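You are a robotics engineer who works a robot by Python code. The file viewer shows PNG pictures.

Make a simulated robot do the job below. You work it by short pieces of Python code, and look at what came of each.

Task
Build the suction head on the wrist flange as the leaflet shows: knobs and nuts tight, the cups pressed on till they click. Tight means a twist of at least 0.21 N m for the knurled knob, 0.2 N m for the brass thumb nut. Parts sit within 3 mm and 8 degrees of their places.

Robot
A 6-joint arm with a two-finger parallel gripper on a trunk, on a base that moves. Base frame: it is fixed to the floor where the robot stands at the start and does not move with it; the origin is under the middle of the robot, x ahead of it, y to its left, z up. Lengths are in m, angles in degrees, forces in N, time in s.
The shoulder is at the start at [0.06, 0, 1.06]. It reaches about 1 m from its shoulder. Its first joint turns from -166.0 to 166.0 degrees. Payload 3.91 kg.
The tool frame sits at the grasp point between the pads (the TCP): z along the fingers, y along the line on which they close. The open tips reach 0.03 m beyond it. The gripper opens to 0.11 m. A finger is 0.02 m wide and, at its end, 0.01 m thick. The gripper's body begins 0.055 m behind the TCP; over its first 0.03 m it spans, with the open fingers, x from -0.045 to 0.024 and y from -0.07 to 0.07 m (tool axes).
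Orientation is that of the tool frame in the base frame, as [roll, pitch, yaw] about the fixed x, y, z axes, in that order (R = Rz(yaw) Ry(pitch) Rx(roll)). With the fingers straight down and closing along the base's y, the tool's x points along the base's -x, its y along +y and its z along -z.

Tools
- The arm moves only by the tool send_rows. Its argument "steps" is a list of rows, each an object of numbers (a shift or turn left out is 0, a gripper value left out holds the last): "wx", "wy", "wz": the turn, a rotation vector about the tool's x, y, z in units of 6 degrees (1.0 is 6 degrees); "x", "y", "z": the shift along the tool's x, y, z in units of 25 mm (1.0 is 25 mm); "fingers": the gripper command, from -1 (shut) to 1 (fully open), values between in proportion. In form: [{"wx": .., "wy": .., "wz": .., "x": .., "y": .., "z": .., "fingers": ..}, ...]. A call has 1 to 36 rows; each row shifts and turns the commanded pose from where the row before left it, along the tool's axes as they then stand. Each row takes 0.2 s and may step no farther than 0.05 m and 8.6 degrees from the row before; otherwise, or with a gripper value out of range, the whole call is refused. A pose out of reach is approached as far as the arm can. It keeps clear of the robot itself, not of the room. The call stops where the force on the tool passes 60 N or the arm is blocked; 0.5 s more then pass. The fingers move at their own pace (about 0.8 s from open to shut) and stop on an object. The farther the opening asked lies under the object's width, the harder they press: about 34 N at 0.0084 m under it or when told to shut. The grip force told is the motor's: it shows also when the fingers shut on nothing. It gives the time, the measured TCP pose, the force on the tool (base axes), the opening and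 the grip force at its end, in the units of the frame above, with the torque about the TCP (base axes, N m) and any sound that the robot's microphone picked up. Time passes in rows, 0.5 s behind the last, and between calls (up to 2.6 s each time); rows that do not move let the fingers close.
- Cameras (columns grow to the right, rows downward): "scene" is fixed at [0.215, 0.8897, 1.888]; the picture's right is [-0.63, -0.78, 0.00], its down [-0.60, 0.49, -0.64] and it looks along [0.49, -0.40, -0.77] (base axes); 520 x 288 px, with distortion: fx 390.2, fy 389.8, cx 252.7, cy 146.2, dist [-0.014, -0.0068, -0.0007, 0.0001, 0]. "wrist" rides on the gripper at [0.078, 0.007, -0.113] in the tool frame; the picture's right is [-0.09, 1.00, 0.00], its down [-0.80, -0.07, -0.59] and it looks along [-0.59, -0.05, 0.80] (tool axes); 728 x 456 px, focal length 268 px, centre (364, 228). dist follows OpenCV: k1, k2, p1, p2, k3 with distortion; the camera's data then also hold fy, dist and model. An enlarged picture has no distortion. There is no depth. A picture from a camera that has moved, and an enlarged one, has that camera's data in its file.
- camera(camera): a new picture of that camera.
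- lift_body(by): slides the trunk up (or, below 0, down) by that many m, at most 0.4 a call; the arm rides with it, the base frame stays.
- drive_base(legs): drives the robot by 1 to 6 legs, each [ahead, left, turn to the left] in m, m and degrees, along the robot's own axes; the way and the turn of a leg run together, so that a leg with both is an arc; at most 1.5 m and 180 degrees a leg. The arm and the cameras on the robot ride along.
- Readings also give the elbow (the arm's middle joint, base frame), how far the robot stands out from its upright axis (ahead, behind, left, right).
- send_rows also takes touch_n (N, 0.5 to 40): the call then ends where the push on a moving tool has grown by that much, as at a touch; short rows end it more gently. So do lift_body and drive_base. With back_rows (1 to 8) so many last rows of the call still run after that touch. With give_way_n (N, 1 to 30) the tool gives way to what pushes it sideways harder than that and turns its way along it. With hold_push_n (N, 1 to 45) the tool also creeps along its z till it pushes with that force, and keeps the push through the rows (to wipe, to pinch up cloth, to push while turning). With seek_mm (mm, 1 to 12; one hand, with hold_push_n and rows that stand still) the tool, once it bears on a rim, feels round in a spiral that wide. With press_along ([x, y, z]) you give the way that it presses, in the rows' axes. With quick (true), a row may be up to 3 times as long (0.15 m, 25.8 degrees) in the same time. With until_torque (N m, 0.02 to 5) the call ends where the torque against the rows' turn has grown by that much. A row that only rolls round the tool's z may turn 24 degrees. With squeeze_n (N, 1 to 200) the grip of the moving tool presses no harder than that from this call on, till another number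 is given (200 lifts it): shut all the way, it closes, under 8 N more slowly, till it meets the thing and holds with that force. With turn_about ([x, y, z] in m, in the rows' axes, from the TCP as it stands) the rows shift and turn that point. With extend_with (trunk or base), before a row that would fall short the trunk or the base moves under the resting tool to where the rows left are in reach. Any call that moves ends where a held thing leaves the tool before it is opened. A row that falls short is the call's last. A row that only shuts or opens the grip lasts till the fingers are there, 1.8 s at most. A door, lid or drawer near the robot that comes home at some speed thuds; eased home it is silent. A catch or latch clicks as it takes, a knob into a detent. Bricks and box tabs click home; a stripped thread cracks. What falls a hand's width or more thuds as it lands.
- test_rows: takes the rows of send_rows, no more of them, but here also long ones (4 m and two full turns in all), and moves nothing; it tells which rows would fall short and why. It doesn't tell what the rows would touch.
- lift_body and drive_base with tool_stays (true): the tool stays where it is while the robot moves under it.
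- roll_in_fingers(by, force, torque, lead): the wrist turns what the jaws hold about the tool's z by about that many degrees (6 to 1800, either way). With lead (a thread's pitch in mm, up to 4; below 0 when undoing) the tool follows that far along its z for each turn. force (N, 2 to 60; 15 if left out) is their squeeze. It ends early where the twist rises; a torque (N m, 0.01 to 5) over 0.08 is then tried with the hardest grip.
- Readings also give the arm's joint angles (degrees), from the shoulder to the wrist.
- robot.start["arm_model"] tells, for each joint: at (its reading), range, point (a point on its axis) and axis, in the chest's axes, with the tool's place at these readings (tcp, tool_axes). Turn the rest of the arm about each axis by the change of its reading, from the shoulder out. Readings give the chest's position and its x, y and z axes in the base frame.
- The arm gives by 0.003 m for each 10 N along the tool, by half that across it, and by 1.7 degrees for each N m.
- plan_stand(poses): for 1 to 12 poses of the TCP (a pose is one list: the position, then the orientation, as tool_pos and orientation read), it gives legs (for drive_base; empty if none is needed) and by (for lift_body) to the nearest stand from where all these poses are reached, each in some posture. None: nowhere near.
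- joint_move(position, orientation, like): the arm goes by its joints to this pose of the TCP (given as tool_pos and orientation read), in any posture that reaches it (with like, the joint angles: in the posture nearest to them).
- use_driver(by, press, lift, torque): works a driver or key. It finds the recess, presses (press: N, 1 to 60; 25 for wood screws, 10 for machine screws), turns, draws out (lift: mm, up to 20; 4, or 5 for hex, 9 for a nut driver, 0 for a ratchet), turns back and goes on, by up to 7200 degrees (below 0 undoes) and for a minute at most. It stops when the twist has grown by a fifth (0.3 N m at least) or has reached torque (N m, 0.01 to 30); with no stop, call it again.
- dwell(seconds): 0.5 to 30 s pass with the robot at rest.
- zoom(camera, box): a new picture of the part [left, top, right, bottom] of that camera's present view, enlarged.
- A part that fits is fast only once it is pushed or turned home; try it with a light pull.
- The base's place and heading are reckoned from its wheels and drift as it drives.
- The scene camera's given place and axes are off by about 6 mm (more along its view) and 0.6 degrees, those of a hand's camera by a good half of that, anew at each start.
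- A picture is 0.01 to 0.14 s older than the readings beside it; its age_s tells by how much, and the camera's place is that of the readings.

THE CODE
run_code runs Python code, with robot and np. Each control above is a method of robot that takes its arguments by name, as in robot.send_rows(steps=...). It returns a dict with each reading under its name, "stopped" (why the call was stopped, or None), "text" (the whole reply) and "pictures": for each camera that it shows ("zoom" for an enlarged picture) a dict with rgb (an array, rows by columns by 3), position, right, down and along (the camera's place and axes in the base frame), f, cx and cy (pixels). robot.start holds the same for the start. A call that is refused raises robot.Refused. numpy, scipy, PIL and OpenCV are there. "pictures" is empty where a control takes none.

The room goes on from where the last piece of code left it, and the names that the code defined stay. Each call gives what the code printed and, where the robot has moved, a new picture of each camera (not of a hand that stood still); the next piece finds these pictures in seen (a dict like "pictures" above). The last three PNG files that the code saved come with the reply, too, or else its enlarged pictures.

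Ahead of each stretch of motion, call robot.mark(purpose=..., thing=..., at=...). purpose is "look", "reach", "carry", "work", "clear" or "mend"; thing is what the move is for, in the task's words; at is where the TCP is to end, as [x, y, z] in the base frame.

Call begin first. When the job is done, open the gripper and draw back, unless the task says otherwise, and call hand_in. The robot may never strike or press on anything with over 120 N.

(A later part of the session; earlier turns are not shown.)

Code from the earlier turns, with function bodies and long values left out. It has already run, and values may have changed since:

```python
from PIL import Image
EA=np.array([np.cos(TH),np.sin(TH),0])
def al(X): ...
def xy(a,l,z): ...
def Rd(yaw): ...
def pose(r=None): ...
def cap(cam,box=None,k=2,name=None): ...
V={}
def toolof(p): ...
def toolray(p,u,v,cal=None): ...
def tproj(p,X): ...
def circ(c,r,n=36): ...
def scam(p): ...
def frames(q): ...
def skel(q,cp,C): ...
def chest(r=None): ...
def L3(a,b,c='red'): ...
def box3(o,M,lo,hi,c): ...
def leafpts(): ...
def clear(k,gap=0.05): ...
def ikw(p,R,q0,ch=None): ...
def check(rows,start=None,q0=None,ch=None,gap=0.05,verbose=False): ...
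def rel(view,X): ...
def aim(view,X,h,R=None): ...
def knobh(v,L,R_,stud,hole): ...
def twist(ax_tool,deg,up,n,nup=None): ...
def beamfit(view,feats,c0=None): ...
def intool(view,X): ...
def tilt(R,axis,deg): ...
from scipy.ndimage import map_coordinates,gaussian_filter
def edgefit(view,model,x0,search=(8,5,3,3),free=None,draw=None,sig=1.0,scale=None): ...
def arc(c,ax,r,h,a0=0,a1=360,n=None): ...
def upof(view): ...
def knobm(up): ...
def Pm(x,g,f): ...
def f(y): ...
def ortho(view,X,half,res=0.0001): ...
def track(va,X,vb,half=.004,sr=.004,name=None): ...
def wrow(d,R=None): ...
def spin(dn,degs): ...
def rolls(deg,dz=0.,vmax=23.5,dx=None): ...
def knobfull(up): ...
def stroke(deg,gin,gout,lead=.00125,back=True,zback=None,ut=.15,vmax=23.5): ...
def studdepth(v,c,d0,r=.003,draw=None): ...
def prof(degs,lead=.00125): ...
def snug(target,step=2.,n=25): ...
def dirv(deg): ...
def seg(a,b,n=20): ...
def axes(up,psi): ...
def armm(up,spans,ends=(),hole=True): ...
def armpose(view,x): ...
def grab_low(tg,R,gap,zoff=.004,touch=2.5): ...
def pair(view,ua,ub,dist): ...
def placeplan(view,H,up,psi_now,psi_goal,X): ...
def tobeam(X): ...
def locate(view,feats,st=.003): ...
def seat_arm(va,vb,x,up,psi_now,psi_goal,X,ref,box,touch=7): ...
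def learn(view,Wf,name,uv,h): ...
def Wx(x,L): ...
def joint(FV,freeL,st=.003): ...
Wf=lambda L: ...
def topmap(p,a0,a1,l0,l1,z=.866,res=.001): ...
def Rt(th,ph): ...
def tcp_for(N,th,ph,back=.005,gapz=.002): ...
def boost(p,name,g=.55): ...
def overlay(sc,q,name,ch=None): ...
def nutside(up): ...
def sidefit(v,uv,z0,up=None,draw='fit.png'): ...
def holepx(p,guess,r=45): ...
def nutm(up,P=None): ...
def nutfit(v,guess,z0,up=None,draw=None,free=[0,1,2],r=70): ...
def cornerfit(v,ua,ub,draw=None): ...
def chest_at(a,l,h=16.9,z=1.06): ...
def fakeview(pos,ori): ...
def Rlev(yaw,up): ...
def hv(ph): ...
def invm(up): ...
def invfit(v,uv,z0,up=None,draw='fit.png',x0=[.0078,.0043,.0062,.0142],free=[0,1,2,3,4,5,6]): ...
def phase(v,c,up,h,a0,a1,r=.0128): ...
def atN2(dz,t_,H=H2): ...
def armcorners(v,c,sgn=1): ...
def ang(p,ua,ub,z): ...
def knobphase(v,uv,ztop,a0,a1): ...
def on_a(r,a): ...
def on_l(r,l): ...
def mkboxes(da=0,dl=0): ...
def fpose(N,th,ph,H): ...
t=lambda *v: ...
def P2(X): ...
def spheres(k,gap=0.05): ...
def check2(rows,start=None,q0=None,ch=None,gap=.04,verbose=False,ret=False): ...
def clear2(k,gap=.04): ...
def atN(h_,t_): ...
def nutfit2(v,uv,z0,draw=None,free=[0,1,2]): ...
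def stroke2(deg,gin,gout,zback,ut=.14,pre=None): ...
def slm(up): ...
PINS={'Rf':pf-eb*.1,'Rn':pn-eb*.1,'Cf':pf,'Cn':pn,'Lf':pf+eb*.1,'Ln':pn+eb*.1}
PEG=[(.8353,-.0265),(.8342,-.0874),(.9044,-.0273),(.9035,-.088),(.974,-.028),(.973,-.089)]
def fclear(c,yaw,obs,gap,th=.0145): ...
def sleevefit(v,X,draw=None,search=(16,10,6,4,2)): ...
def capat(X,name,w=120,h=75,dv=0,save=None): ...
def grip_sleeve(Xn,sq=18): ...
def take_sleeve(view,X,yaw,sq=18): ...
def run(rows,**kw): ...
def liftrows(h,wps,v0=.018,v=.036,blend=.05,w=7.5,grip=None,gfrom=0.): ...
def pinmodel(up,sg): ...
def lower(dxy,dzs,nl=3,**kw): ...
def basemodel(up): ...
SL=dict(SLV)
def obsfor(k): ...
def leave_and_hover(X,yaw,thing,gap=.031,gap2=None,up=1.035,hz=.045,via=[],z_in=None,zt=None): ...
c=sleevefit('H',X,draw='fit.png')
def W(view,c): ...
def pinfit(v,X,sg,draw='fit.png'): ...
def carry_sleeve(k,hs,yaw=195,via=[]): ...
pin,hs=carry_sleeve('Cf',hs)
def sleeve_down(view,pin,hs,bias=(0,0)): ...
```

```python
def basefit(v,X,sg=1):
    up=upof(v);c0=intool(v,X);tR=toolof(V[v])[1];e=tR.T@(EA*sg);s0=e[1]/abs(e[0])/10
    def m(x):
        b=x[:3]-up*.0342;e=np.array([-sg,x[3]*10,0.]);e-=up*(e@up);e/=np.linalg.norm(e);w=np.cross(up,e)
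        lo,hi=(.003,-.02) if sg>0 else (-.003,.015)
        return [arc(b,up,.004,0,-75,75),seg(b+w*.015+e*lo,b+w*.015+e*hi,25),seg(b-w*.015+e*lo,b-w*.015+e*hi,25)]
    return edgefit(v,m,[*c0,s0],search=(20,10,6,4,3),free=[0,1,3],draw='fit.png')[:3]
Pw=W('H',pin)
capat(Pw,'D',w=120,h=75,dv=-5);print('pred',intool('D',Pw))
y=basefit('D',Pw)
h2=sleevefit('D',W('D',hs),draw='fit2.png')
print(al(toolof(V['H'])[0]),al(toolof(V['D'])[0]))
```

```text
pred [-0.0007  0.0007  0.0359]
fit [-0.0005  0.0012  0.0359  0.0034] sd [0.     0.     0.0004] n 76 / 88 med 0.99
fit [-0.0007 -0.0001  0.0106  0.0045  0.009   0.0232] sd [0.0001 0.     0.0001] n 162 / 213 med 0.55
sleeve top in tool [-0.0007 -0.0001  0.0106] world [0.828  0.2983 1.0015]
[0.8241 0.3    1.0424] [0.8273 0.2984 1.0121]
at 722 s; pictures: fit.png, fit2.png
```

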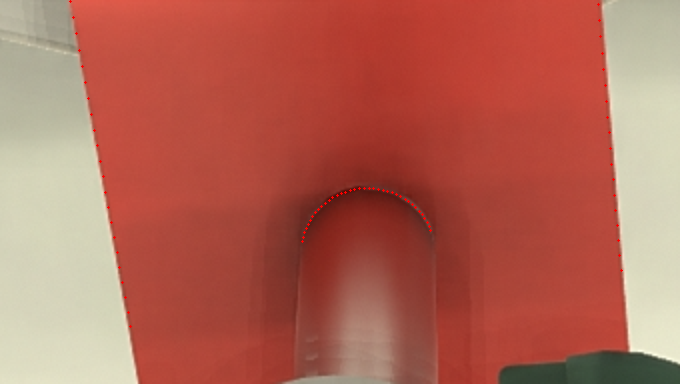

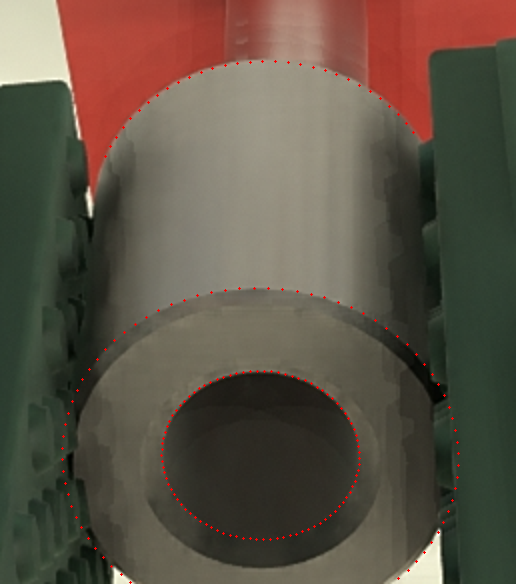

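```python
d=toolof(V['D'])[1]@(y-h2)
z0=pose()[0][2]
r=lower(d,[-.0005,.0005,.002,.003]+[.005]*5+[.002]*4,nl=1,touch_n=8)
print(z0-r['tool_pos'][2])
capat(pose()[0]+[0,0,-.02],'D',save='d.png')
```

```text
t 724.0 stop stopped in row 6: the force on the tool changed by as much as was asked; the commanded pose now lies on the row's line, as far along as the tool got pos [0.7041, 0.5276, 1.0101] ori [180.0, 0.1, -164.7] F [-2.3, 0.4, -0.6] Tq [-0.01, 0.07, -0.01] gap 0.0159 16.4 q [-41.3, 36.1, 0.0, 83.7, 0.0, 60.3, 42.4]
  > joints allow a turn about the tool's z of: [130.0, -210.0]
  > stops so far: 1, the hardest at 74 N
  > stopped in row 6: the force on the tool changed by as much as was asked; the commanded pose now lies on the row's line, as far along as the tool got
0.0013000000000000789
at 724 s; pictures: scene, wrist, d.png
```

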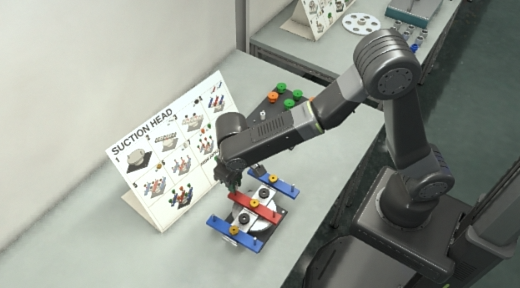

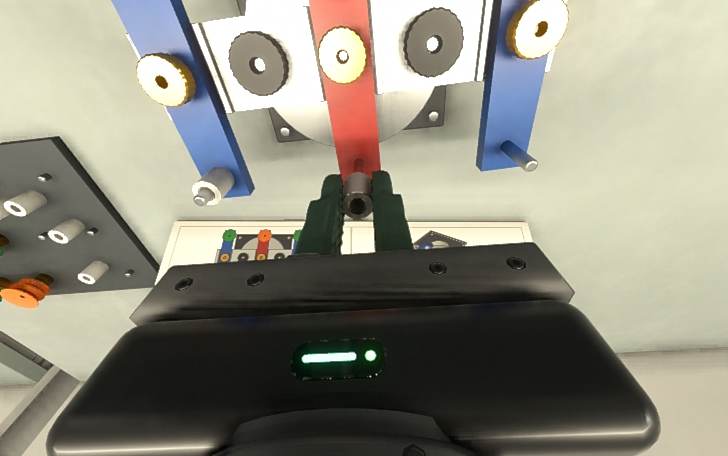

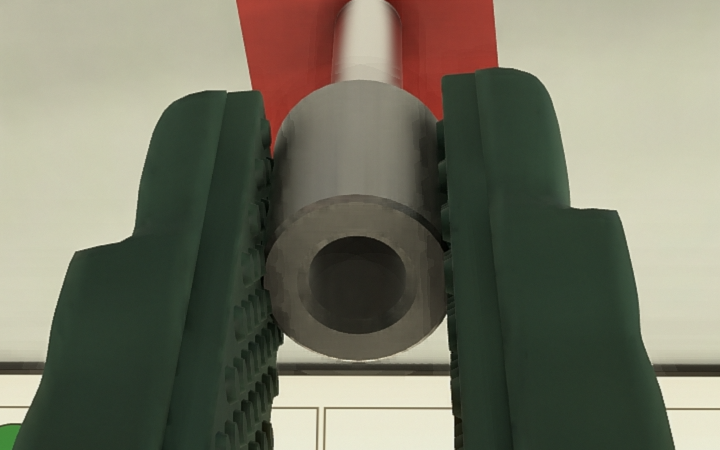

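```python
capat(Pw,'D2',w=120,h=75,dv=-5);print('pred',intool('D2',Pw))
y=basefit('D2',Pw)
def slt(x):
    up=np.array([x[3]*10,0,-1.]);up/=np.linalg.norm(up)
    return [arc(x[:3],up,.0045,-.0008,-100,100),arc(x[:3],up,.009,-.0003-x[4],-50,50),arc(x[:3],up,.009,-.0003-x[4],150,210),arc(x[:3],up,.009,-.0232,-60,60)]
for v in ['P1','H','D','D2']:
    print(v,upof(v));edgefit(v,slt,[-.0005,0,.0106,0,0],search=(8,4,3,2),free=[0,1,2,3],draw='fit2.png' if v=='D2' else None)
print(al(toolof(V['D2'])[0]))
```

```text
pred [-0.0011 -0.0004  0.0351]
fit [-0.0014  0.0002  0.0351  0.004 ] sd [0.0001 0.     0.0006] n 76 / 88 med 1.23
P1 [ 0.0004 -0.001  -1.    ]
fit [ 0.0002  0.      0.0105 -0.0002  0.    ] sd [0.     0.     0.0001 0.0001] n 118 / 124 med 0.26
H [-0.0024 -0.0015 -1.    ]
fit [-0.0012 -0.0001  0.0117 -0.0005  0.    ] sd [0.0001 0.     0.0002 0.0001] n 104 / 124 med 0.24
D [-0.0012 -0.0007 -1.    ]
fit [-0.0014 -0.0002  0.012  -0.0019  0.    ] sd [0.0001 0.     0.0001 0.0001] n 121 / 124 med 0.29
D2 [-0.0012 -0.0007 -1.    ]
fit [-0.0014 -0.0002  0.0119 -0.0018  0.    ] sd [0.0001 0.     0.0001 0.0001] n 116 / 124 med 0.26
[0.827  0.2996 1.0113]
at 724 s; pictures: fit.png, fit2.png
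```

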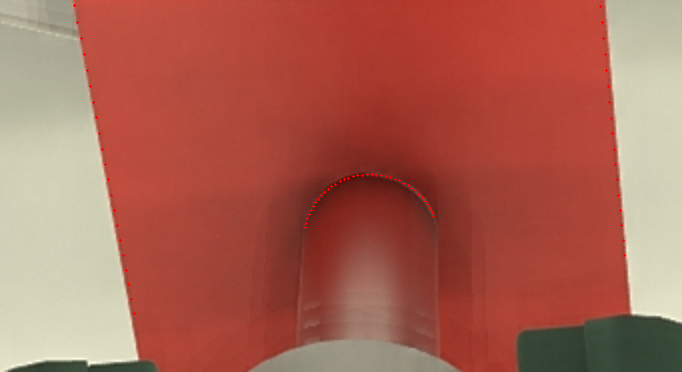

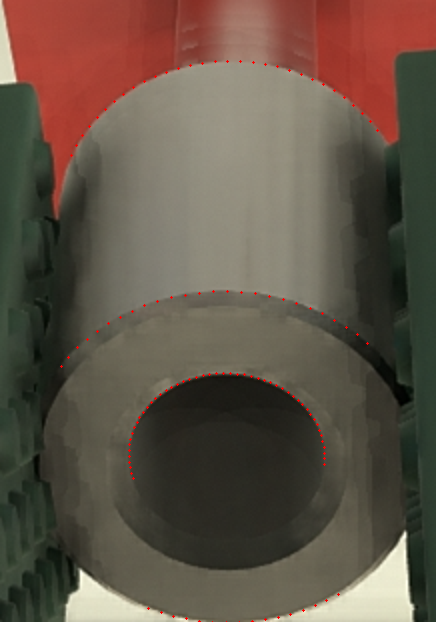

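```python
z0=pose()[0][2]
r=lower([-.0010,.0001],[0,.001,.002,.003]+[.005]*5+[.002]*3,nl=1,touch_n=8)
print(z0-r['tool_pos'][2])
capat(pose()[0]+[0,0,-.02],'D',save='d.png')
```

```text
t 727.0 stop stopped in row 12: the force on the tool changed by as much as was asked; the commanded pose now lies on the row's line, as far along as the tool got pos [0.7039, 0.5299, 0.9779] ori [180.0, 0.2, -164.7] F [0.4, 0.2, 0.7] Tq [-0.04, 0.0, -0.02] gap 0.0159 16.1 q [-41.5, 38.8, 0.0, 85.4, -0.2, 55.8, 42.7]
  > joints allow a turn about the tool's z of: [130.0, -210.0]
  > stops so far: 1, the hardest at 74 N
  > stopped in row 12: the force on the tool changed by as much as was asked; the commanded pose now lies on the row's line, as far along as the tool got
0.032200000000000006
at 727 s; pictures: scene, wrist, d.png
```

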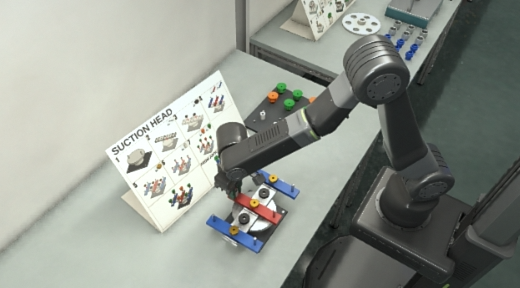

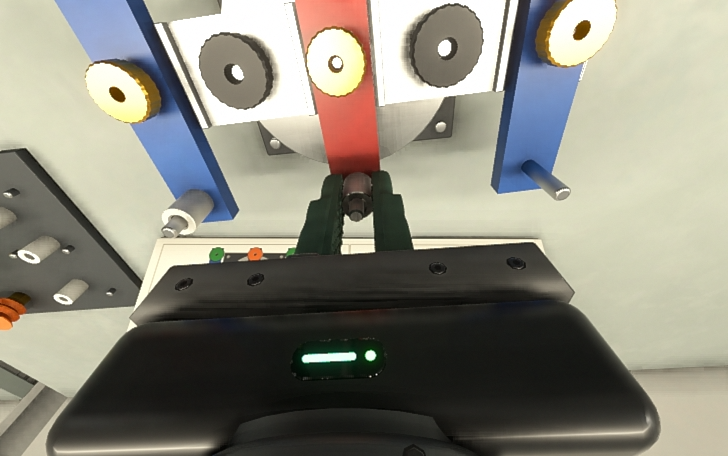

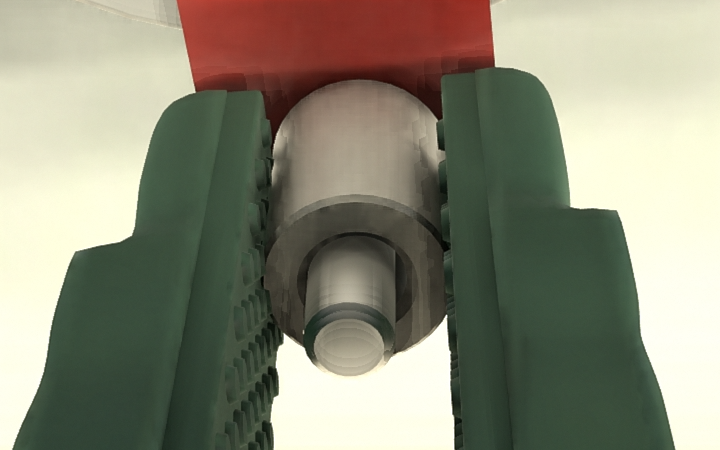

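```python
up=upof('D')
h3=sleevefit('D',W('D',[-.0007,0,.0106]))
def m(x): return [arc(x[:3],up,.004,-.001,-170,170)]
o,d=toolray(V['D'],350,338)
for zz in (h3[2]-.0102,):
    c0=o+d*(zz-o[2])/d[2];print(edgefit('D',m,c0,search=(6,4,3),free=[0,1]))
def m2(x):
    b=x[:3];e=np.array([-1,x[3]*10,0.]);e-=up*(e@up);e/=np.linalg.norm(e);w=np.cross(up,e)
    return [seg(b+w*.015-e*.011,b+w*.015-e*.022,25),seg(b-w*.015-e*.011,b-w*.015-e*.022,25)]
print(edgefit('D',m2,[-.0007,-.0003,.0346,.003],search=(8,6,4,3),free=[1,2,3],draw='fit.png'))
PINS['Cf']=np.array([.7045,.5280,.9766])
del SL['s2']
for k in SL:
    print(k,[(y,round(1000*fclear(np.array(SL[k]),y,obsfor(k),.031))) for y in range(140,300,10)])
```

```text
fit [-0.0007 -0.0002  0.0107  0.0045  0.009   0.0232] sd [0.0001 0.     0.0002] n 151 / 213 med 0.81
sleeve top in tool [-0.0007 -0.0002  0.0107] world [0.8272 0.301  0.9671]
fit [-0.0005 -0.0006  0.0005] sd [0.0001 0.    ] n 50 / 86 med 1.27
[-0.0005 -0.0006  0.0005]
fit [-0.0007 -0.0006  0.035   0.0027] sd [0.     0.     0.0002] n 27 / 50 med 0.22
[-0.0007 -0.0006  0.035   0.0027]
s4 [(140, 9), (150, 9), (160, 7), (170, 1), (180, -2), (190, -2), (200, -1), (210, -2), (220, -3), (230, -1), (240, 1), (250, -3), (260, -3), (270, -3), (280, -3), (290, -3)]
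s5 [(140, -3), (150, -3), (160, -3), (170, -3), (180, -3), (190, -3), (200, -3), (210, -1), (220, 3), (230, 6), (240, 9), (250, 12), (260, 12), (270, 7), (280, 3), (290, 1)]
s3 [(140, 2), (150, 1), (160, 4), (170, 1), (180, -2), (190, -2), (200, -1), (210, -2), (220, -3), (230, -1), (240, 4), (250, 4), (260, 6), (270, 7), (280, 3), (290, 1)]
s6 [(140, 8), (150, 3), (160, 1), (170, 2), (180, 2), (190, 1), (200, -3), (210, -3), (220, -2), (230, -3), (240, -3), (250, 2), (260, 7), (270, 10), (280, 13), (290, 16)]
at 727 s; pictures: fit.png
```

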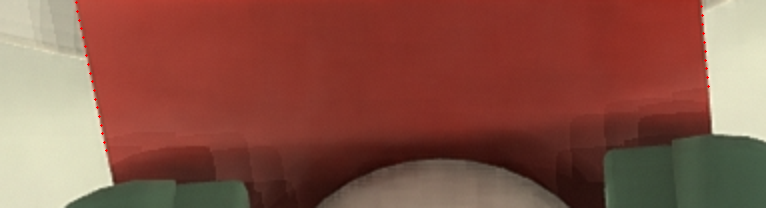

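```python
X=xy(*SL['s4'],.891)
r=leave_and_hover(X,154,('white sleeve','white sleeve'),via=[xy(.84,.12,1.047)],hz=.048)
capat(X,'H',dv=0,save='h.png')
c=sleevefit('H',X,draw='fit.png')
```

```text
gap 0.0312 [0.3, -0.2, -0.4]
rows 16 leaf/wall/table [(0.107, 'finger', 10), (0.373, 'body', 13), (0.14, 'upper', 0)] ik 0.0 dq 4.9 q [ 6. 38.  0. 93.  0. 49. 36.]
t 731.8 stop None pos [0.8494, 0.1574, 0.9504] ori [179.9, -0.2, 153.9] F [0.3, -0.7, 0.4] Tq [0.03, -0.01, 0.02] gap 0.0312 0.0 q [6.1, 38.0, 0.0, 93.1, 0.2, 49.1, 36.2]
  > joints allow a turn about the tool's z of: [130.0, -210.0]
  > stops so far: 1, the hardest at 74 N
fit [-0.0033  0.0022  0.0597  0.0045  0.009   0.0232] sd [0.     0.     0.0001] n 206 / 213 med 0.25
sleeve top in tool [-0.0033  0.0022  0.0597] world [ 0.863  -0.0971  0.8911]
at 732 s; pictures: scene, wrist, h.png, fit.png
```

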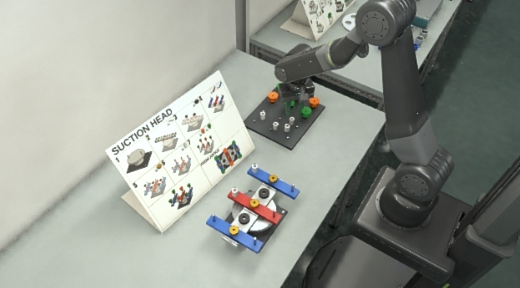

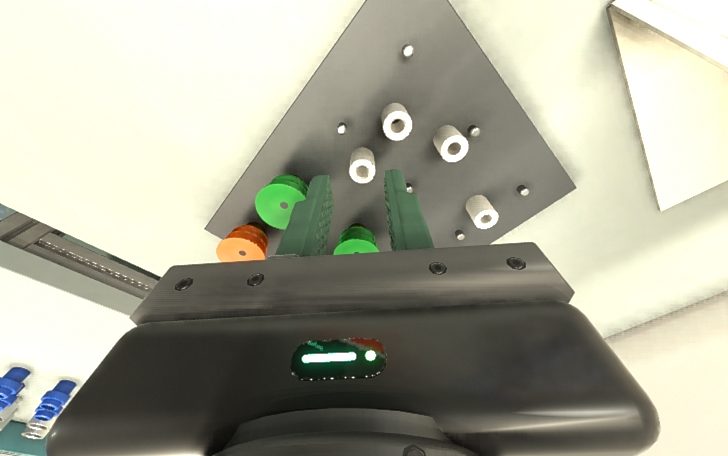

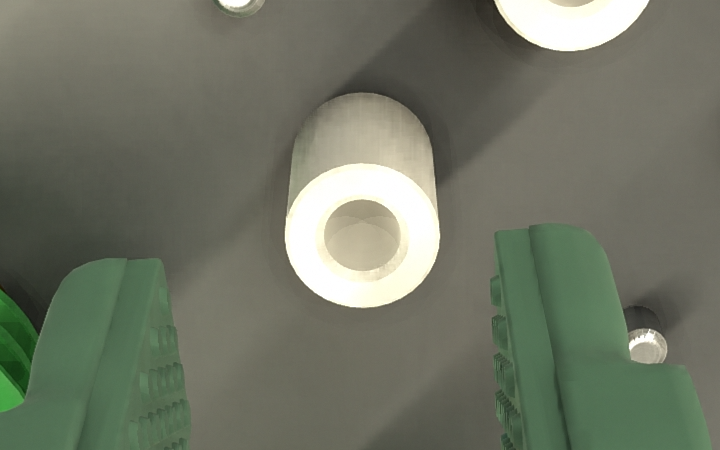

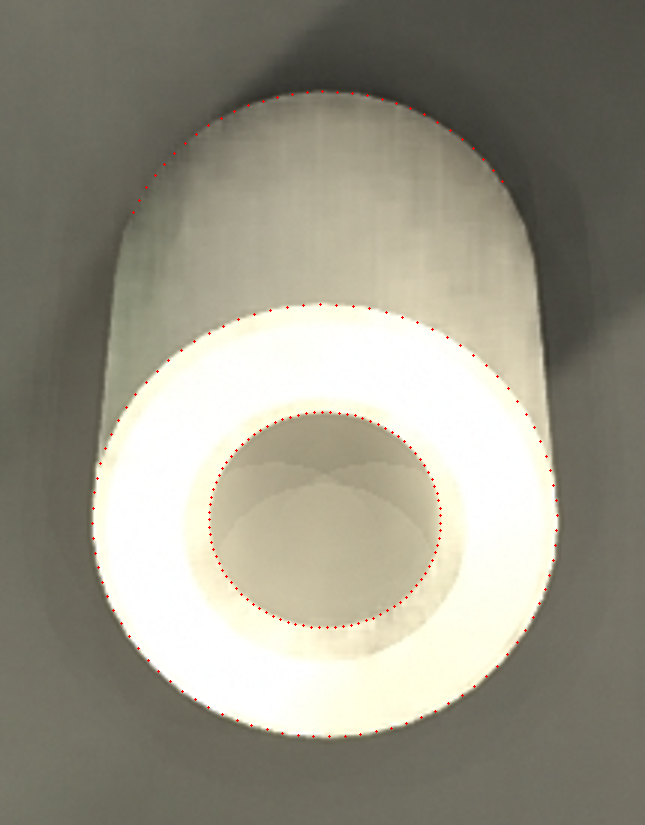

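```python
for k in ['s3','s5','s6']:
    Xk=xy(*SL[k],.891);capat(Xk,'T');ck=sleevefit('T',Xk);print(k,SL[k]);SL[k]=tuple(al(W('T',ck))[:2])
V['cupview']=cap('wrist',[200,160,400,270],6,'cups.png')
hs=take_sleeve('H',W('H',c),154)
```

```text
fit [0.0253 0.0272 0.06   0.0045 0.009  0.0232] sd [0.     0.     0.0001] n 212 / 213 med 0.26
sleeve top in tool [0.0253 0.0272 0.06  ] world [ 0.8591 -0.0594  0.8909]
s3 (np.float64(0.8571447144700811), np.float64(-0.058392373395861605))
fit [0.0073 0.0646 0.06   0.0045 0.009  0.0232] sd [0.     0.     0.0001] n 209 / 213 med 0.25
sleeve top in tool [0.0073 0.0646 0.06  ] world [ 0.8979 -0.0444  0.8908]
s5 (0.896, -0.0436)
fit [-0.0521  0.0959  0.0594  0.0045  0.009   0.0232] sd [0.0001 0.     0.0001] n 211 / 213 med 0.26
sleeve top in tool [-0.0521  0.0959  0.0594] world [ 0.9627 -0.0621  0.8912]
s6 (np.float64(0.9610050664254497), np.float64(-0.06095248833844154))
t 733.4 stop None pos [0.853, 0.1595, 0.9] ori [-179.7, 0.1, 153.9] F [-0.8, -0.4, -0.7] Tq [0.01, -0.02, 0.03] gap 0.0312 0.0 q [5.9, 43.7, 0.0, 94.0, -0.3, 42.2, 36.8]
  > joints allow a turn about the tool's z of: [130.0, -210.0]
  > stops so far: 1, the hardest at 74 N
fit [ 0.0005 -0.0007  0.0102  0.0045  0.009   0.0232] sd [0. 0. 0.] n 199 / 213 med 0.23
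sleeve top in tool [ 0.0005 -0.0007  0.0102] world [ 0.8617 -0.097   0.8916]
t 735.1 stop None pos [0.8545, 0.1564, 0.9014] ori [-179.7, 0.0, 153.9] F [0.1, 0.0, 0.0] Tq [0.02, 0.02, 0.01] gap 0.0162 15.7 q [6.2, 43.8, 0.0, 93.7, -0.3, 42.6, 36.4]
  > joints allow a turn about the tool's z of: [130.0, -210.0]
  > stops so far: 1, the hardest at 74 N
fit [ 0.0014 -0.0001  0.0101  0.0045  0.009   0.0232] sd [0.     0.     0.0001] n 171 / 213 med 0.25
sleeve top in tool [ 0.0014 -0.0001  0.0101] world [ 0.8612 -0.0985  0.8916]
at 735 s; pictures: scene, wrist, cups.png, n3.png, fit.png
```

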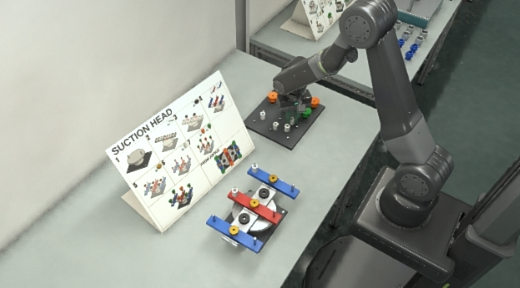

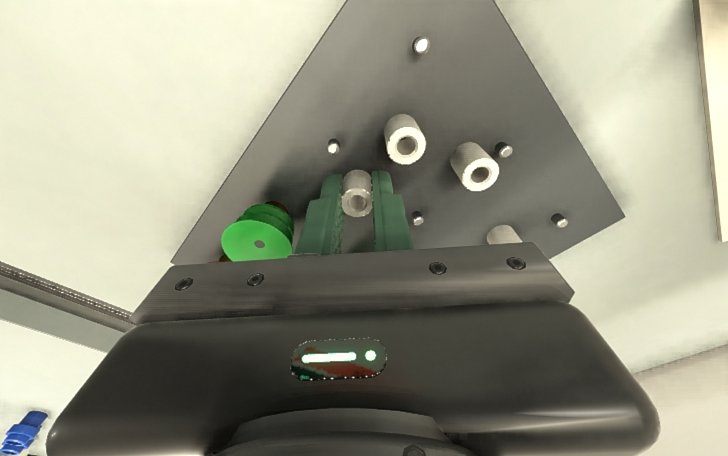

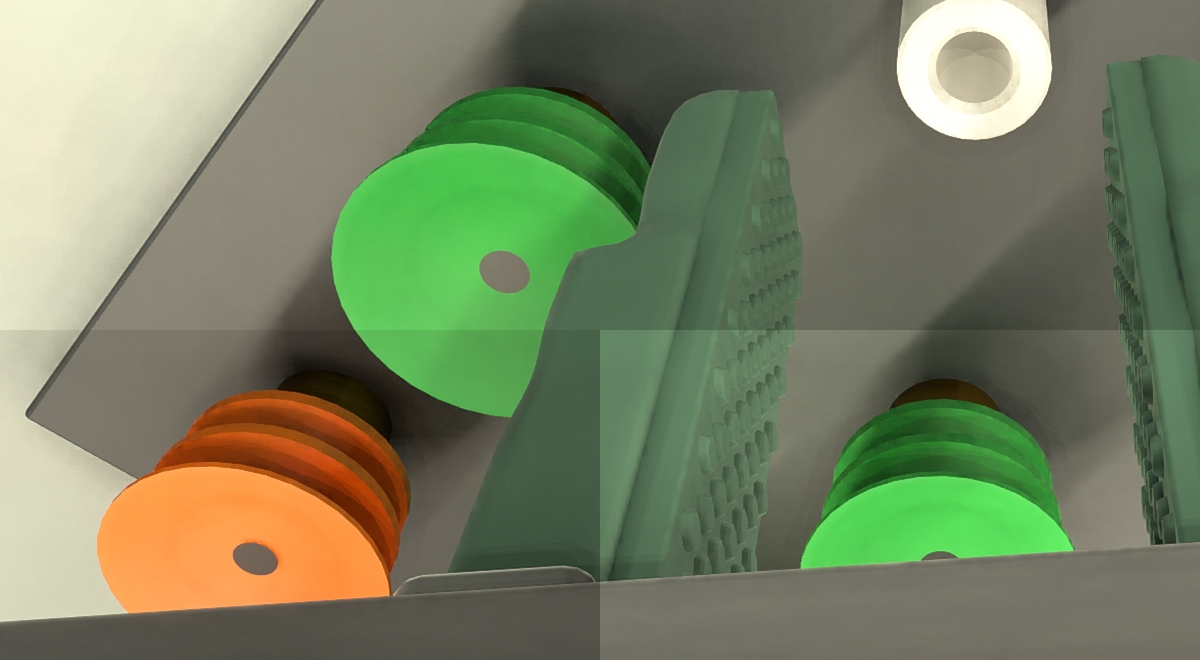

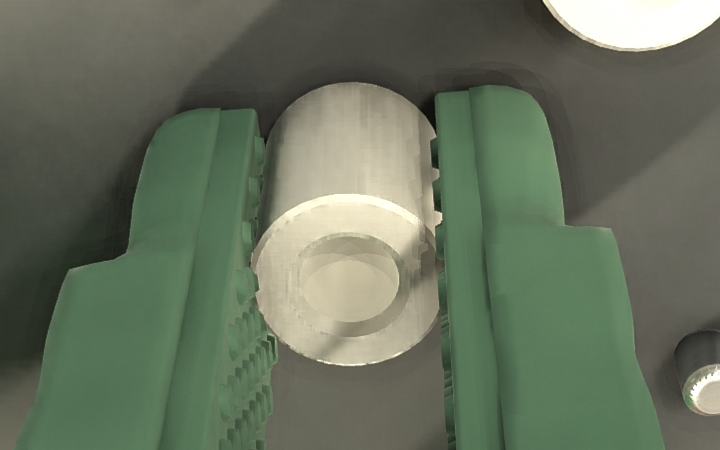

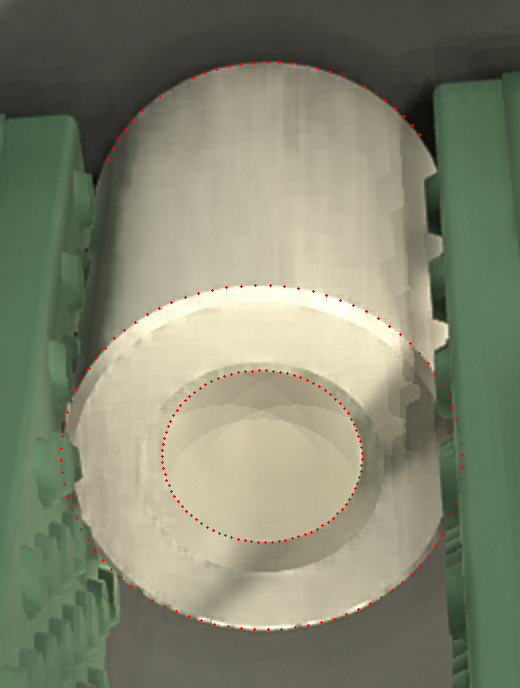

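```python
def basefit(v,X,sg=1,draw='fit.png',hp=.0342):
    up=upof(v);c0=intool(v,X);tR=toolof(V[v])[1];e=tR.T@(EA*sg);s0=e[1]/abs(e[0])/10;p=V[v]
    def m(x):
        b=x[:3]-up*hp;e=np.array([-sg,x[3]*10,0.]);e-=up*(e@up);e/=np.linalg.norm(e);w=np.cross(up,e)
        lo,hi=(.003,-.028) if sg>0 else (-.003,.015)
        L=[arc(b,up,.004,0,-75,75),seg(b+w*.015+e*lo,b+w*.015+e*hi,30),seg(b-w*.015+e*lo,b-w*.015+e*hi,30)]
        if sg<0: L.append(seg(b+e*.017+w*.014,b+e*.017-w*.014,30))
        return L
    im=np.log(p['rgb'].astype(float)+25);g=sum(np.hypot(*np.gradient(gaussian_filter(im[...,k],2.))) for k in range(3));g=np.minimum(g,.05)
    P=np.concatenate([tproj(p,L) for L in m([*c0,s0])]);best=(-1,0,0)
    for du in range(-36,37,2):
        for dv in range(-30,31,2):
            s=map_coordinates(g,[P[:,1]+dv,P[:,0]+du],order=0,mode='constant').mean()
            if s>best[0]: best=(s,du,dv)
    b0=c0-up*hp;o,d=toolray(p,*(tproj(p,b0)+best[1:]));c0=o+d*(b0[2]-o[2])/d[2]+up*hp
    x=edgefit(v,m,[*c0,s0],search=(8,6,4,3),draw=draw)[:3];print('pin in tool',x,'world',al(W(v,x)));return x
def carry_sleeve(k,hs,yaw=195,via=[]):
    P=PINS[k];R=Rd(yaw);hov=P+[0,0,.0345+.009]-R@[hs[0],hs[1],0]
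    p,_=pose()
    rows=liftrows(.05,[([p[0],p[1],1.055],None)]+[(v,None) for v in via]+[([hov[0],hov[1],1.06],R),(hov,None)],blend=.05,v=.04)
    rows=rows[:-1]+[{a:b*f for a,b in rows[-1].items()} for f in (.65,.35)]
    check(rows,gap=.018);t=robot.test_rows(steps=rows);assert 'every row is in reach' in t['text'],t['text']
    robot.mark(purpose='carry',thing='white sleeve',at=[float(x) for x in P+[0,0,.001]])
    r=run(rows);assert not r['stopped']
    capat(P,'H',w=120,h=75,dv=-20)
    pin=basefit('H',P,1 if k[1]=='f' else -1)
    capat(W('H',hs),'H2',dv=-8);h=sleevefit('H2',W('H',hs),draw='fit2.png')
    return pin,h
PINS['Lf']=np.array([.6755,.6235,.9766])
pin,h=carry_sleeve('Lf',hs,via=[xy(.83,.08,1.06)])
```

```text
rows 25 leaf/wall/table [(0.129, 'body', 0), (0.371, 'body', 0), (0.097, 'body', 0)] ik 0.0 dq 5.2 q [-49.  42.   0.  71.  -0.  67.  50.]
t 741.1 stop None pos [0.6708, 0.624, 1.0214] ori [179.8, 0.3, -164.8] F [-0.7, -0.7, 0.5] Tq [-0.01, -0.01, 0.01] gap 0.0162 15.8 q [-49.4, 41.6, 0.0, 71.8, -0.1, 66.2, 50.7]
  > joints allow a turn about the tool's z of: [120.0, -220.0]
  > stops so far: 1, the hardest at 74 N
fit [-0.0026 -0.0001  0.0437  0.006 ] sd [0.     0.     0.0001 0.0001] n 92 / 98 med 0.26
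pin in tool [-0.0026 -0.0001  0.0437] world [0.8264 0.4014 0.9789]
fit [ 0.0009 -0.0001  0.0109  0.0045  0.009   0.0232] sd [0.     0.     0.0001] n 178 / 213 med 0.28
sleeve top in tool [ 0.0009 -0.0001  0.0109] world [0.8226 0.4014 1.0116]
at 741 s; pictures: scene, wrist, fit.png, fit2.png
```

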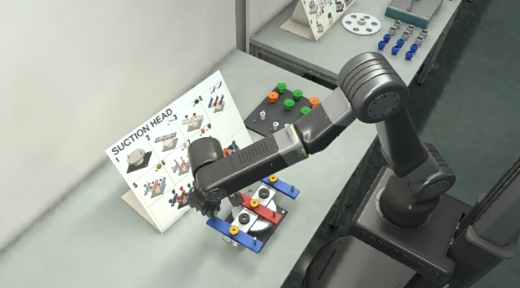

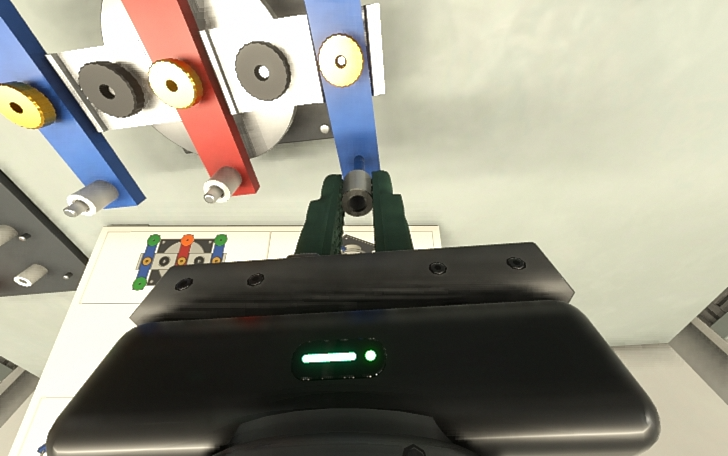

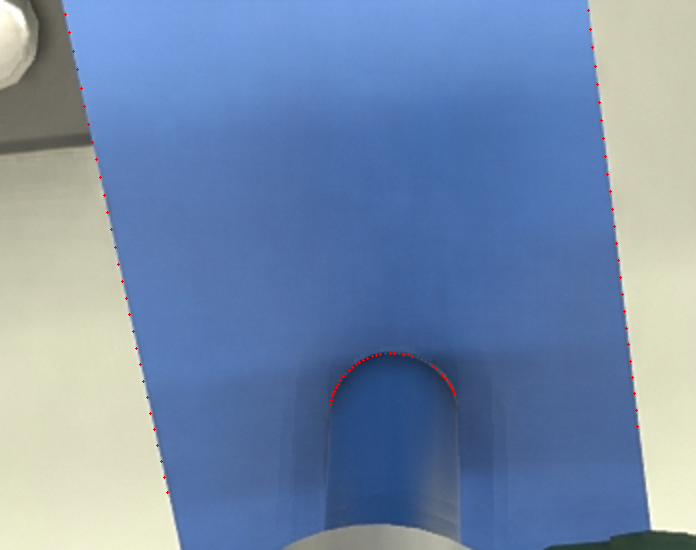

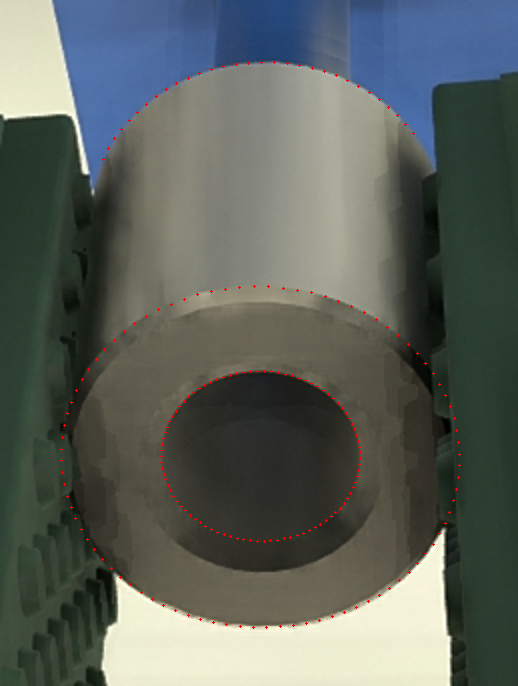

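```python
def sleeve_down(view,pin,hs,bias=(-.0005,0)):
    tp,tR=toolof(V[view]);d=tR@(pin-hs)+[0,0,.024]+xy(*bias,0);gap=-d[2];print('delta',al(d))
    z0=pose()[0][2]
    n=max(2,int(np.ceil((gap-.002)/.003)));dz=[(gap-.002)/n]*n+[.0015]*4+[.003]+[.005]*5+[.002]*3
    r=lower(d,dz,nl=2,touch_n=10)
    print('went',z0-r['tool_pos'][2],'expected',gap+.034)
    capat(pose()[0]+[0,0,-.02],'D',save='d.png')
    return r
r=sleeve_down('H',pin,(h+hs)/2)
```

```text
delta [ 0.0035 -0.     -0.0092]
t 745.1 stop stopped in row 16: the force on the tool changed by as much as was asked; the commanded pose now lies on the row's line, as far along as the tool got pos [0.6763, 0.626, 0.9784] ori [-180.0, -0.1, -164.9] F [-4.1, -1.7, 2.1] Tq [-0.04, 0.03, -0.03] gap 0.0162 14.8 q [-48.9, 45.4, 0.0, 73.0, 0.1, 61.6, 50.1]
  > joints allow a turn about the tool's z of: [120.0, -220.0]
  > stops so far: 1, the hardest at 74 N
  > stopped in row 16: the force on the tool changed by as much as was asked; the commanded pose now lies on the row's line, as far along as the tool got
went 0.04300000000000004 expected 0.04318504607316366
at 745 s; pictures: scene, wrist, d.png
```

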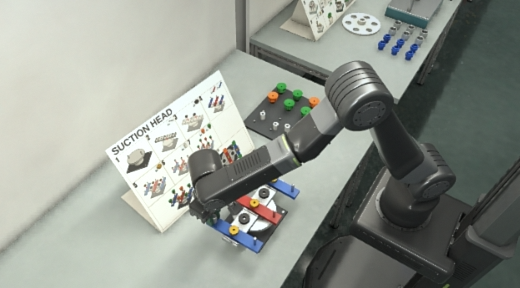

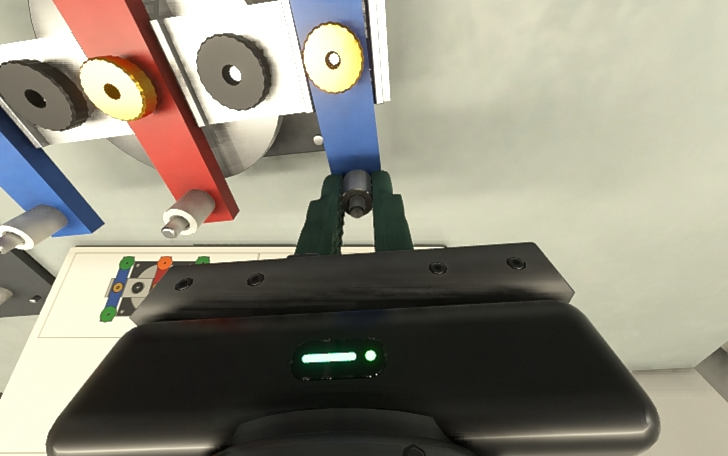

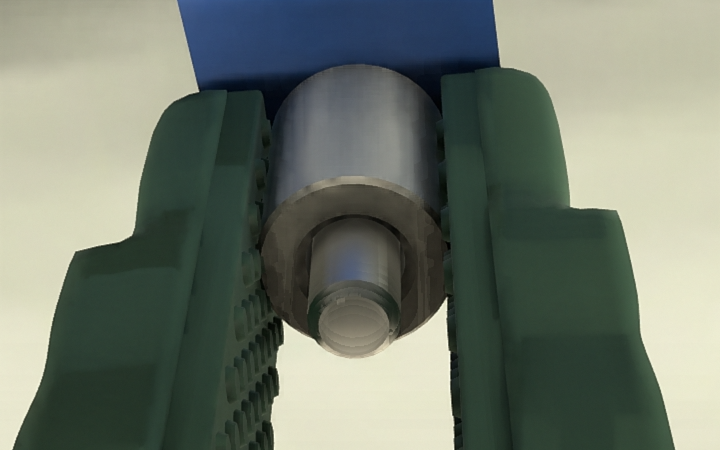

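```python
PINS['Lf']=np.array([.6750,.6245,.9770])
del SL['s4']
PEG2=[(a+.001,l-.001) for a,l in PEG];PEG=PEG2
for k in SL:
    print(k,[(y,round(1000*fclear(np.array(SL[k]),y,obsfor(k),.031))) for y in range(140,300,10)])
print(SL)
```

```text
s5 [(140, -3), (150, -3), (160, -3), (170, -3), (180, -3), (190, -3), (200, -3), (210, -1), (220, 2), (230, 5), (240, 8), (250, 11), (260, 12), (270, 7), (280, 3), (290, 1)]
s3 [(140, 2), (150, 1), (160, 4), (170, 4), (180, 4), (190, 7), (200, 9), (210, 5), (220, 5), (230, 6), (240, 6), (250, 5), (260, 6), (270, 7), (280, 3), (290, 1)]
s6 [(140, 8), (150, 3), (160, 1), (170, 2), (180, 2), (190, 1), (200, -3), (210, -3), (220, -3), (230, -3), (240, -2), (250, 2), (260, 7), (270, 10), (280, 13), (290, 16)]
{'s5': (np.float64(0.8978764626462618), np.float64(-0.044421592531917256)), 's3': (np.float64(0.8591487479034681), np.float64(-0.05937541875543789)), 's6': (np.float64(0.9626500589779443), np.float64(-0.06211714709639236))}
at 745 s; pictures: none, as the robot has not moved
```

```python
X=xy(*SL['s3'],.891)
r=leave_and_hover(X,198,('white sleeve','white sleeve'),via=[xy(.835,.12,1.047)],hz=.048)
capat(X,'H',dv=0,save='h.png')
c=sleevefit('H',X,draw='fit.png')
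```

```text
gap 0.0311 [-0.4, 0.0, -0.3]
rows 18 leaf/wall/table [(0.112, 'finger', 13), (0.379, 'body', 15), (0.141, 'upper', 0)] ik 0.0 dq 5.3 q [ 2. 38.  0. 94.  0. 48. -4.]
t 751.2 stop None pos [0.8384, 0.1911, 0.948] ori [179.8, 0.4, -162.1] F [0.3, -0.8, 0.4] Tq [0.0, -0.03, -0.01] gap 0.0311 0.0 q [1.7, 37.5, 0.0, 94.8, 0.3, 47.3, -3.5]
  > joints allow a turn about the tool's z of: [170.0, -170.0]
  > stops so far: 1, the hardest at 74 N
fit [0.0013 0.0025 0.0561 0.0045 0.009  0.0232] sd [0.     0.     0.0001] n 198 / 213 med 0.25
sleeve top in tool [0.0013 0.0025 0.0561] world [ 0.8567 -0.0577  0.8917]
at 751 s; pictures: scene, wrist, h.png, fit.png
```

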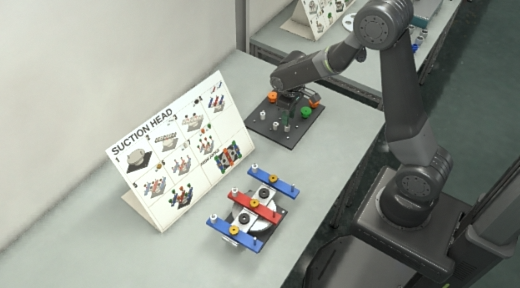

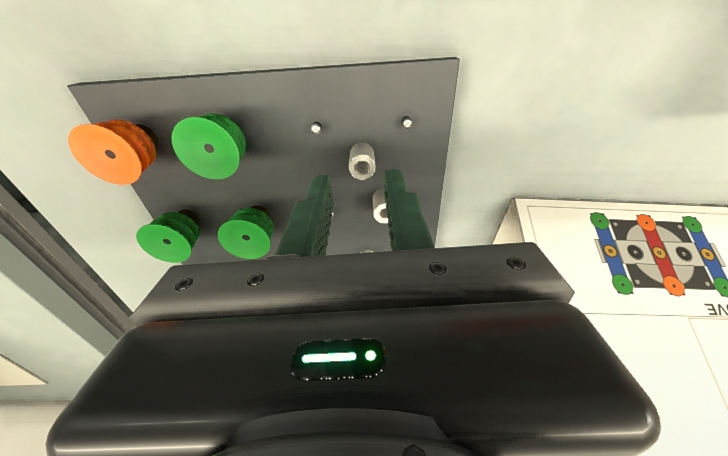

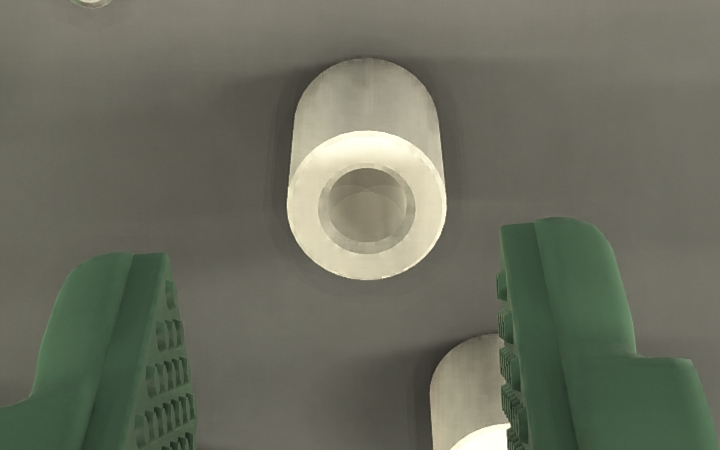

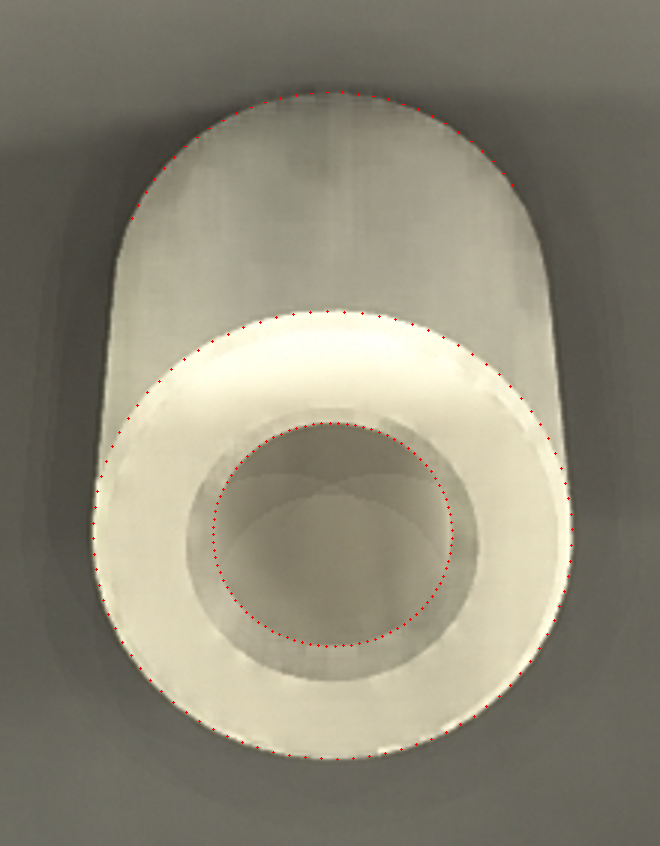

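```python
V['cA']=cap('wrist',[55,110,175,195],6,'cA.png');V['cB']=cap('wrist',[150,105,270,190],6,'cB.png');V['cC']=cap('wrist',[125,190,290,275],6)
hs=take_sleeve('H',W('H',c),198)
Image.fromarray(np.concatenate([V['cA']['rgb'],V['cB']['rgb']],1)).save('cAB.png')
```

```text
t 752.9 stop None pos [0.8389, 0.1948, 0.9016] ori [-179.8, -0.2, -162.0] F [0.3, -0.5, 0.2] Tq [0.0, 0.0, -0.01] gap 0.0311 0.1 q [1.2, 42.8, 0.0, 95.9, -0.1, 41.3, -2.6]
  > joints allow a turn about the tool's z of: [170.0, -170.0]
  > stops so far: 1, the hardest at 74 N
fit [ 0.0024 -0.0014  0.0099  0.0045  0.009   0.0232] sd [0. 0. 0.] n 187 / 213 med 0.24
sleeve top in tool [ 0.0024 -0.0014  0.0099] world [ 0.8575 -0.0592  0.8915]
t 754.1 stop None pos [0.8383, 0.1951, 0.9008] ori [-180.0, -0.2, -161.7] F [0.4, 0.4, 0.0] Tq [0.01, -0.02, 0.01] gap 0.0167 15.2 q [1.4, 42.8, 0.0, 96.0, 0.0, 41.4, -3.4]
  > joints allow a turn about the tool's z of: [170.0, -170.0]
  > stops so far: 1, the hardest at 74 N
fit [-0.0007 -0.0001  0.0088  0.0045  0.009   0.0232] sd [0.     0.     0.0001] n 179 / 213 med 0.25
sleeve top in tool [-0.0007 -0.0001  0.0088] world [ 0.8582 -0.0584  0.8922]
at 754 s; pictures: scene, wrist, n3.png, fit.png, cAB.png
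```

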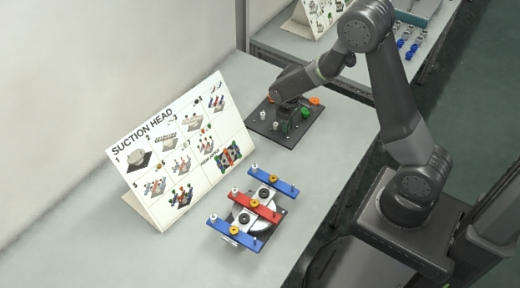

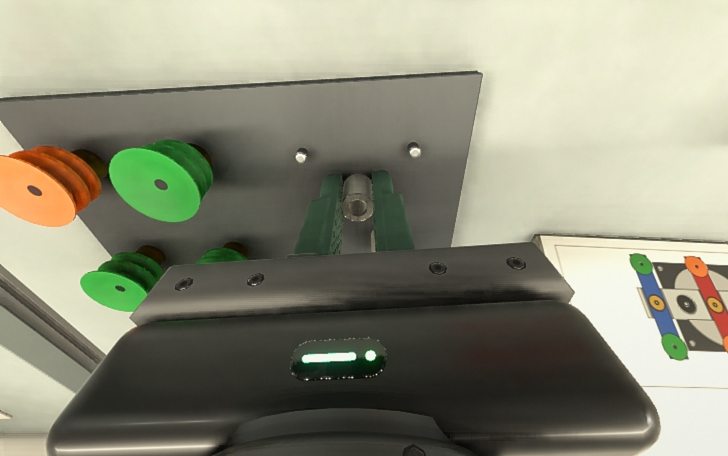

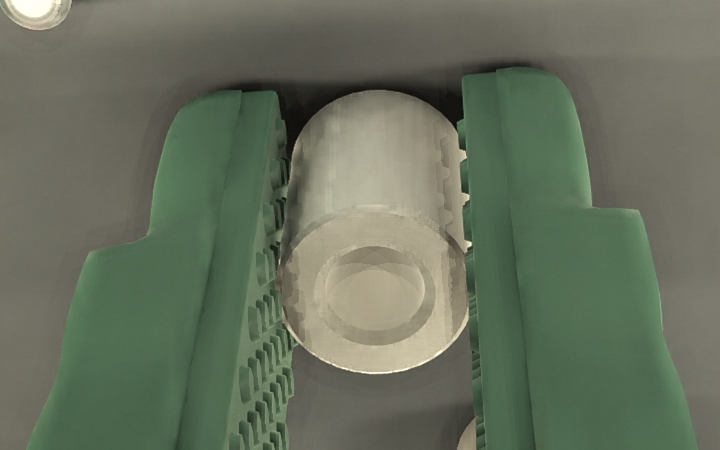

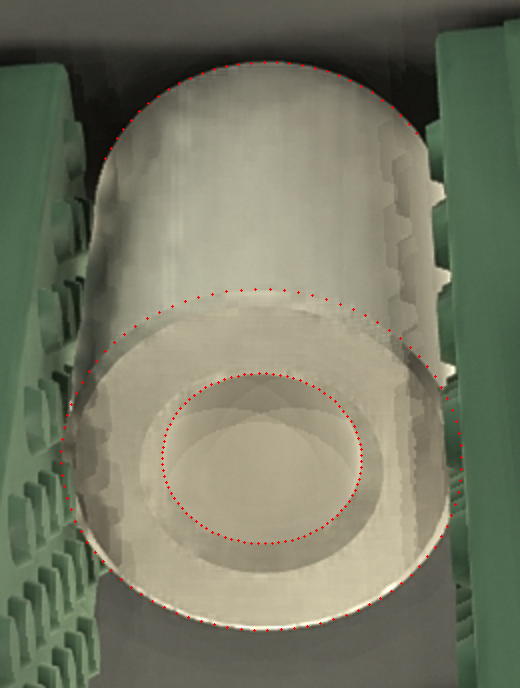

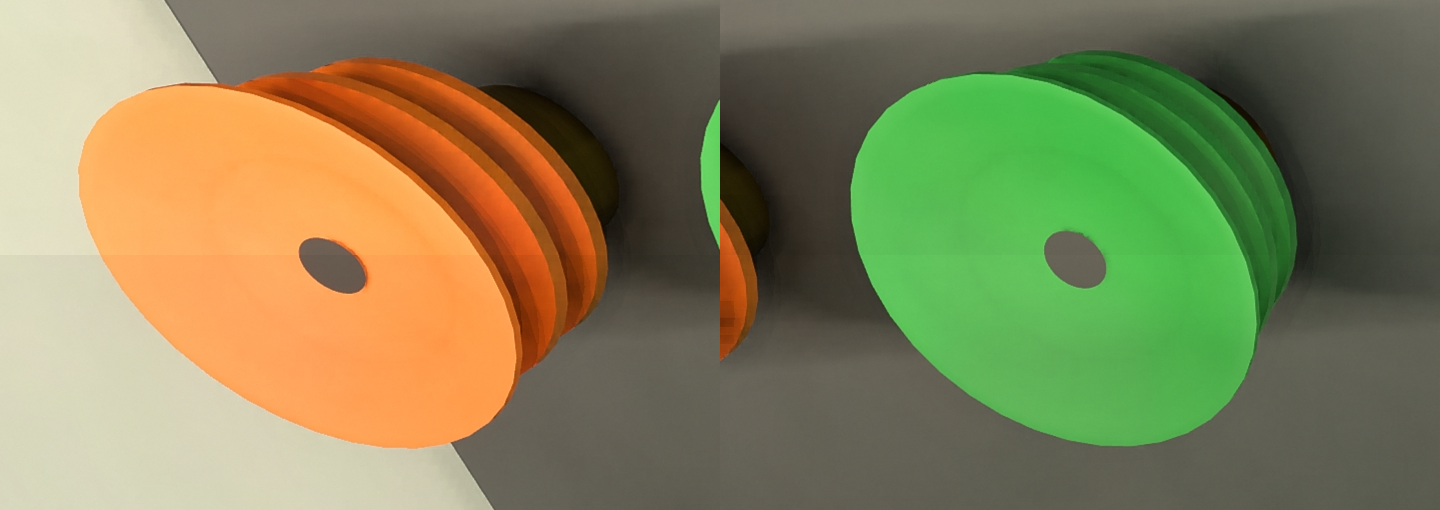

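```python
V['cA2']=cap('wrist',[0,135,120,235],6);V['cB2']=cap('wrist',[100,130,220,230],6);V['cC2']=cap('wrist',[70,235,180,320],6)
PINS['Ln']=xy(.6972,.3985,.977)
pin,h=carry_sleeve('Ln',hs,via=[])
```

```text
rows 25 leaf/wall/table [(0.103, 'body', 0), (0.379, 'body', 0), (0.096, 'body', 0)] ik 0.0 dq 5.7 q [-61.  32.   0.  88.  -0.  60.  62.]
t 760.2 stop None pos [0.5487, 0.584, 1.0194] ori [-179.8, -0.1, -164.8] F [-0.1, 0.0, -0.1] Tq [-0.02, 0.01, 0.02] gap 0.0167 15.7 q [-60.8, 32.0, 0.0, 88.6, 0.0, 59.5, 62.0]
  > joints allow a turn about the tool's z of: [110.0, -230.0]
  > stops so far: 1, the hardest at 74 N
fit [-0.0016 -0.0009  0.0415 -0.0061] sd [0.     0.     0.0001 0.0001] n 128 / 128 med 0.25
pin in tool [-0.0016 -0.0009  0.0415] world [0.696  0.3976 0.9775]
fit [-0.0011 -0.0001  0.0094  0.0045  0.009   0.0232] sd [0.     0.     0.0001] n 175 / 213 med 0.25
sleeve top in tool [-0.0011 -0.0001  0.0094] world [0.6955 0.3985 1.0095]
at 760 s; pictures: scene, wrist, fit.png, fit2.png
```

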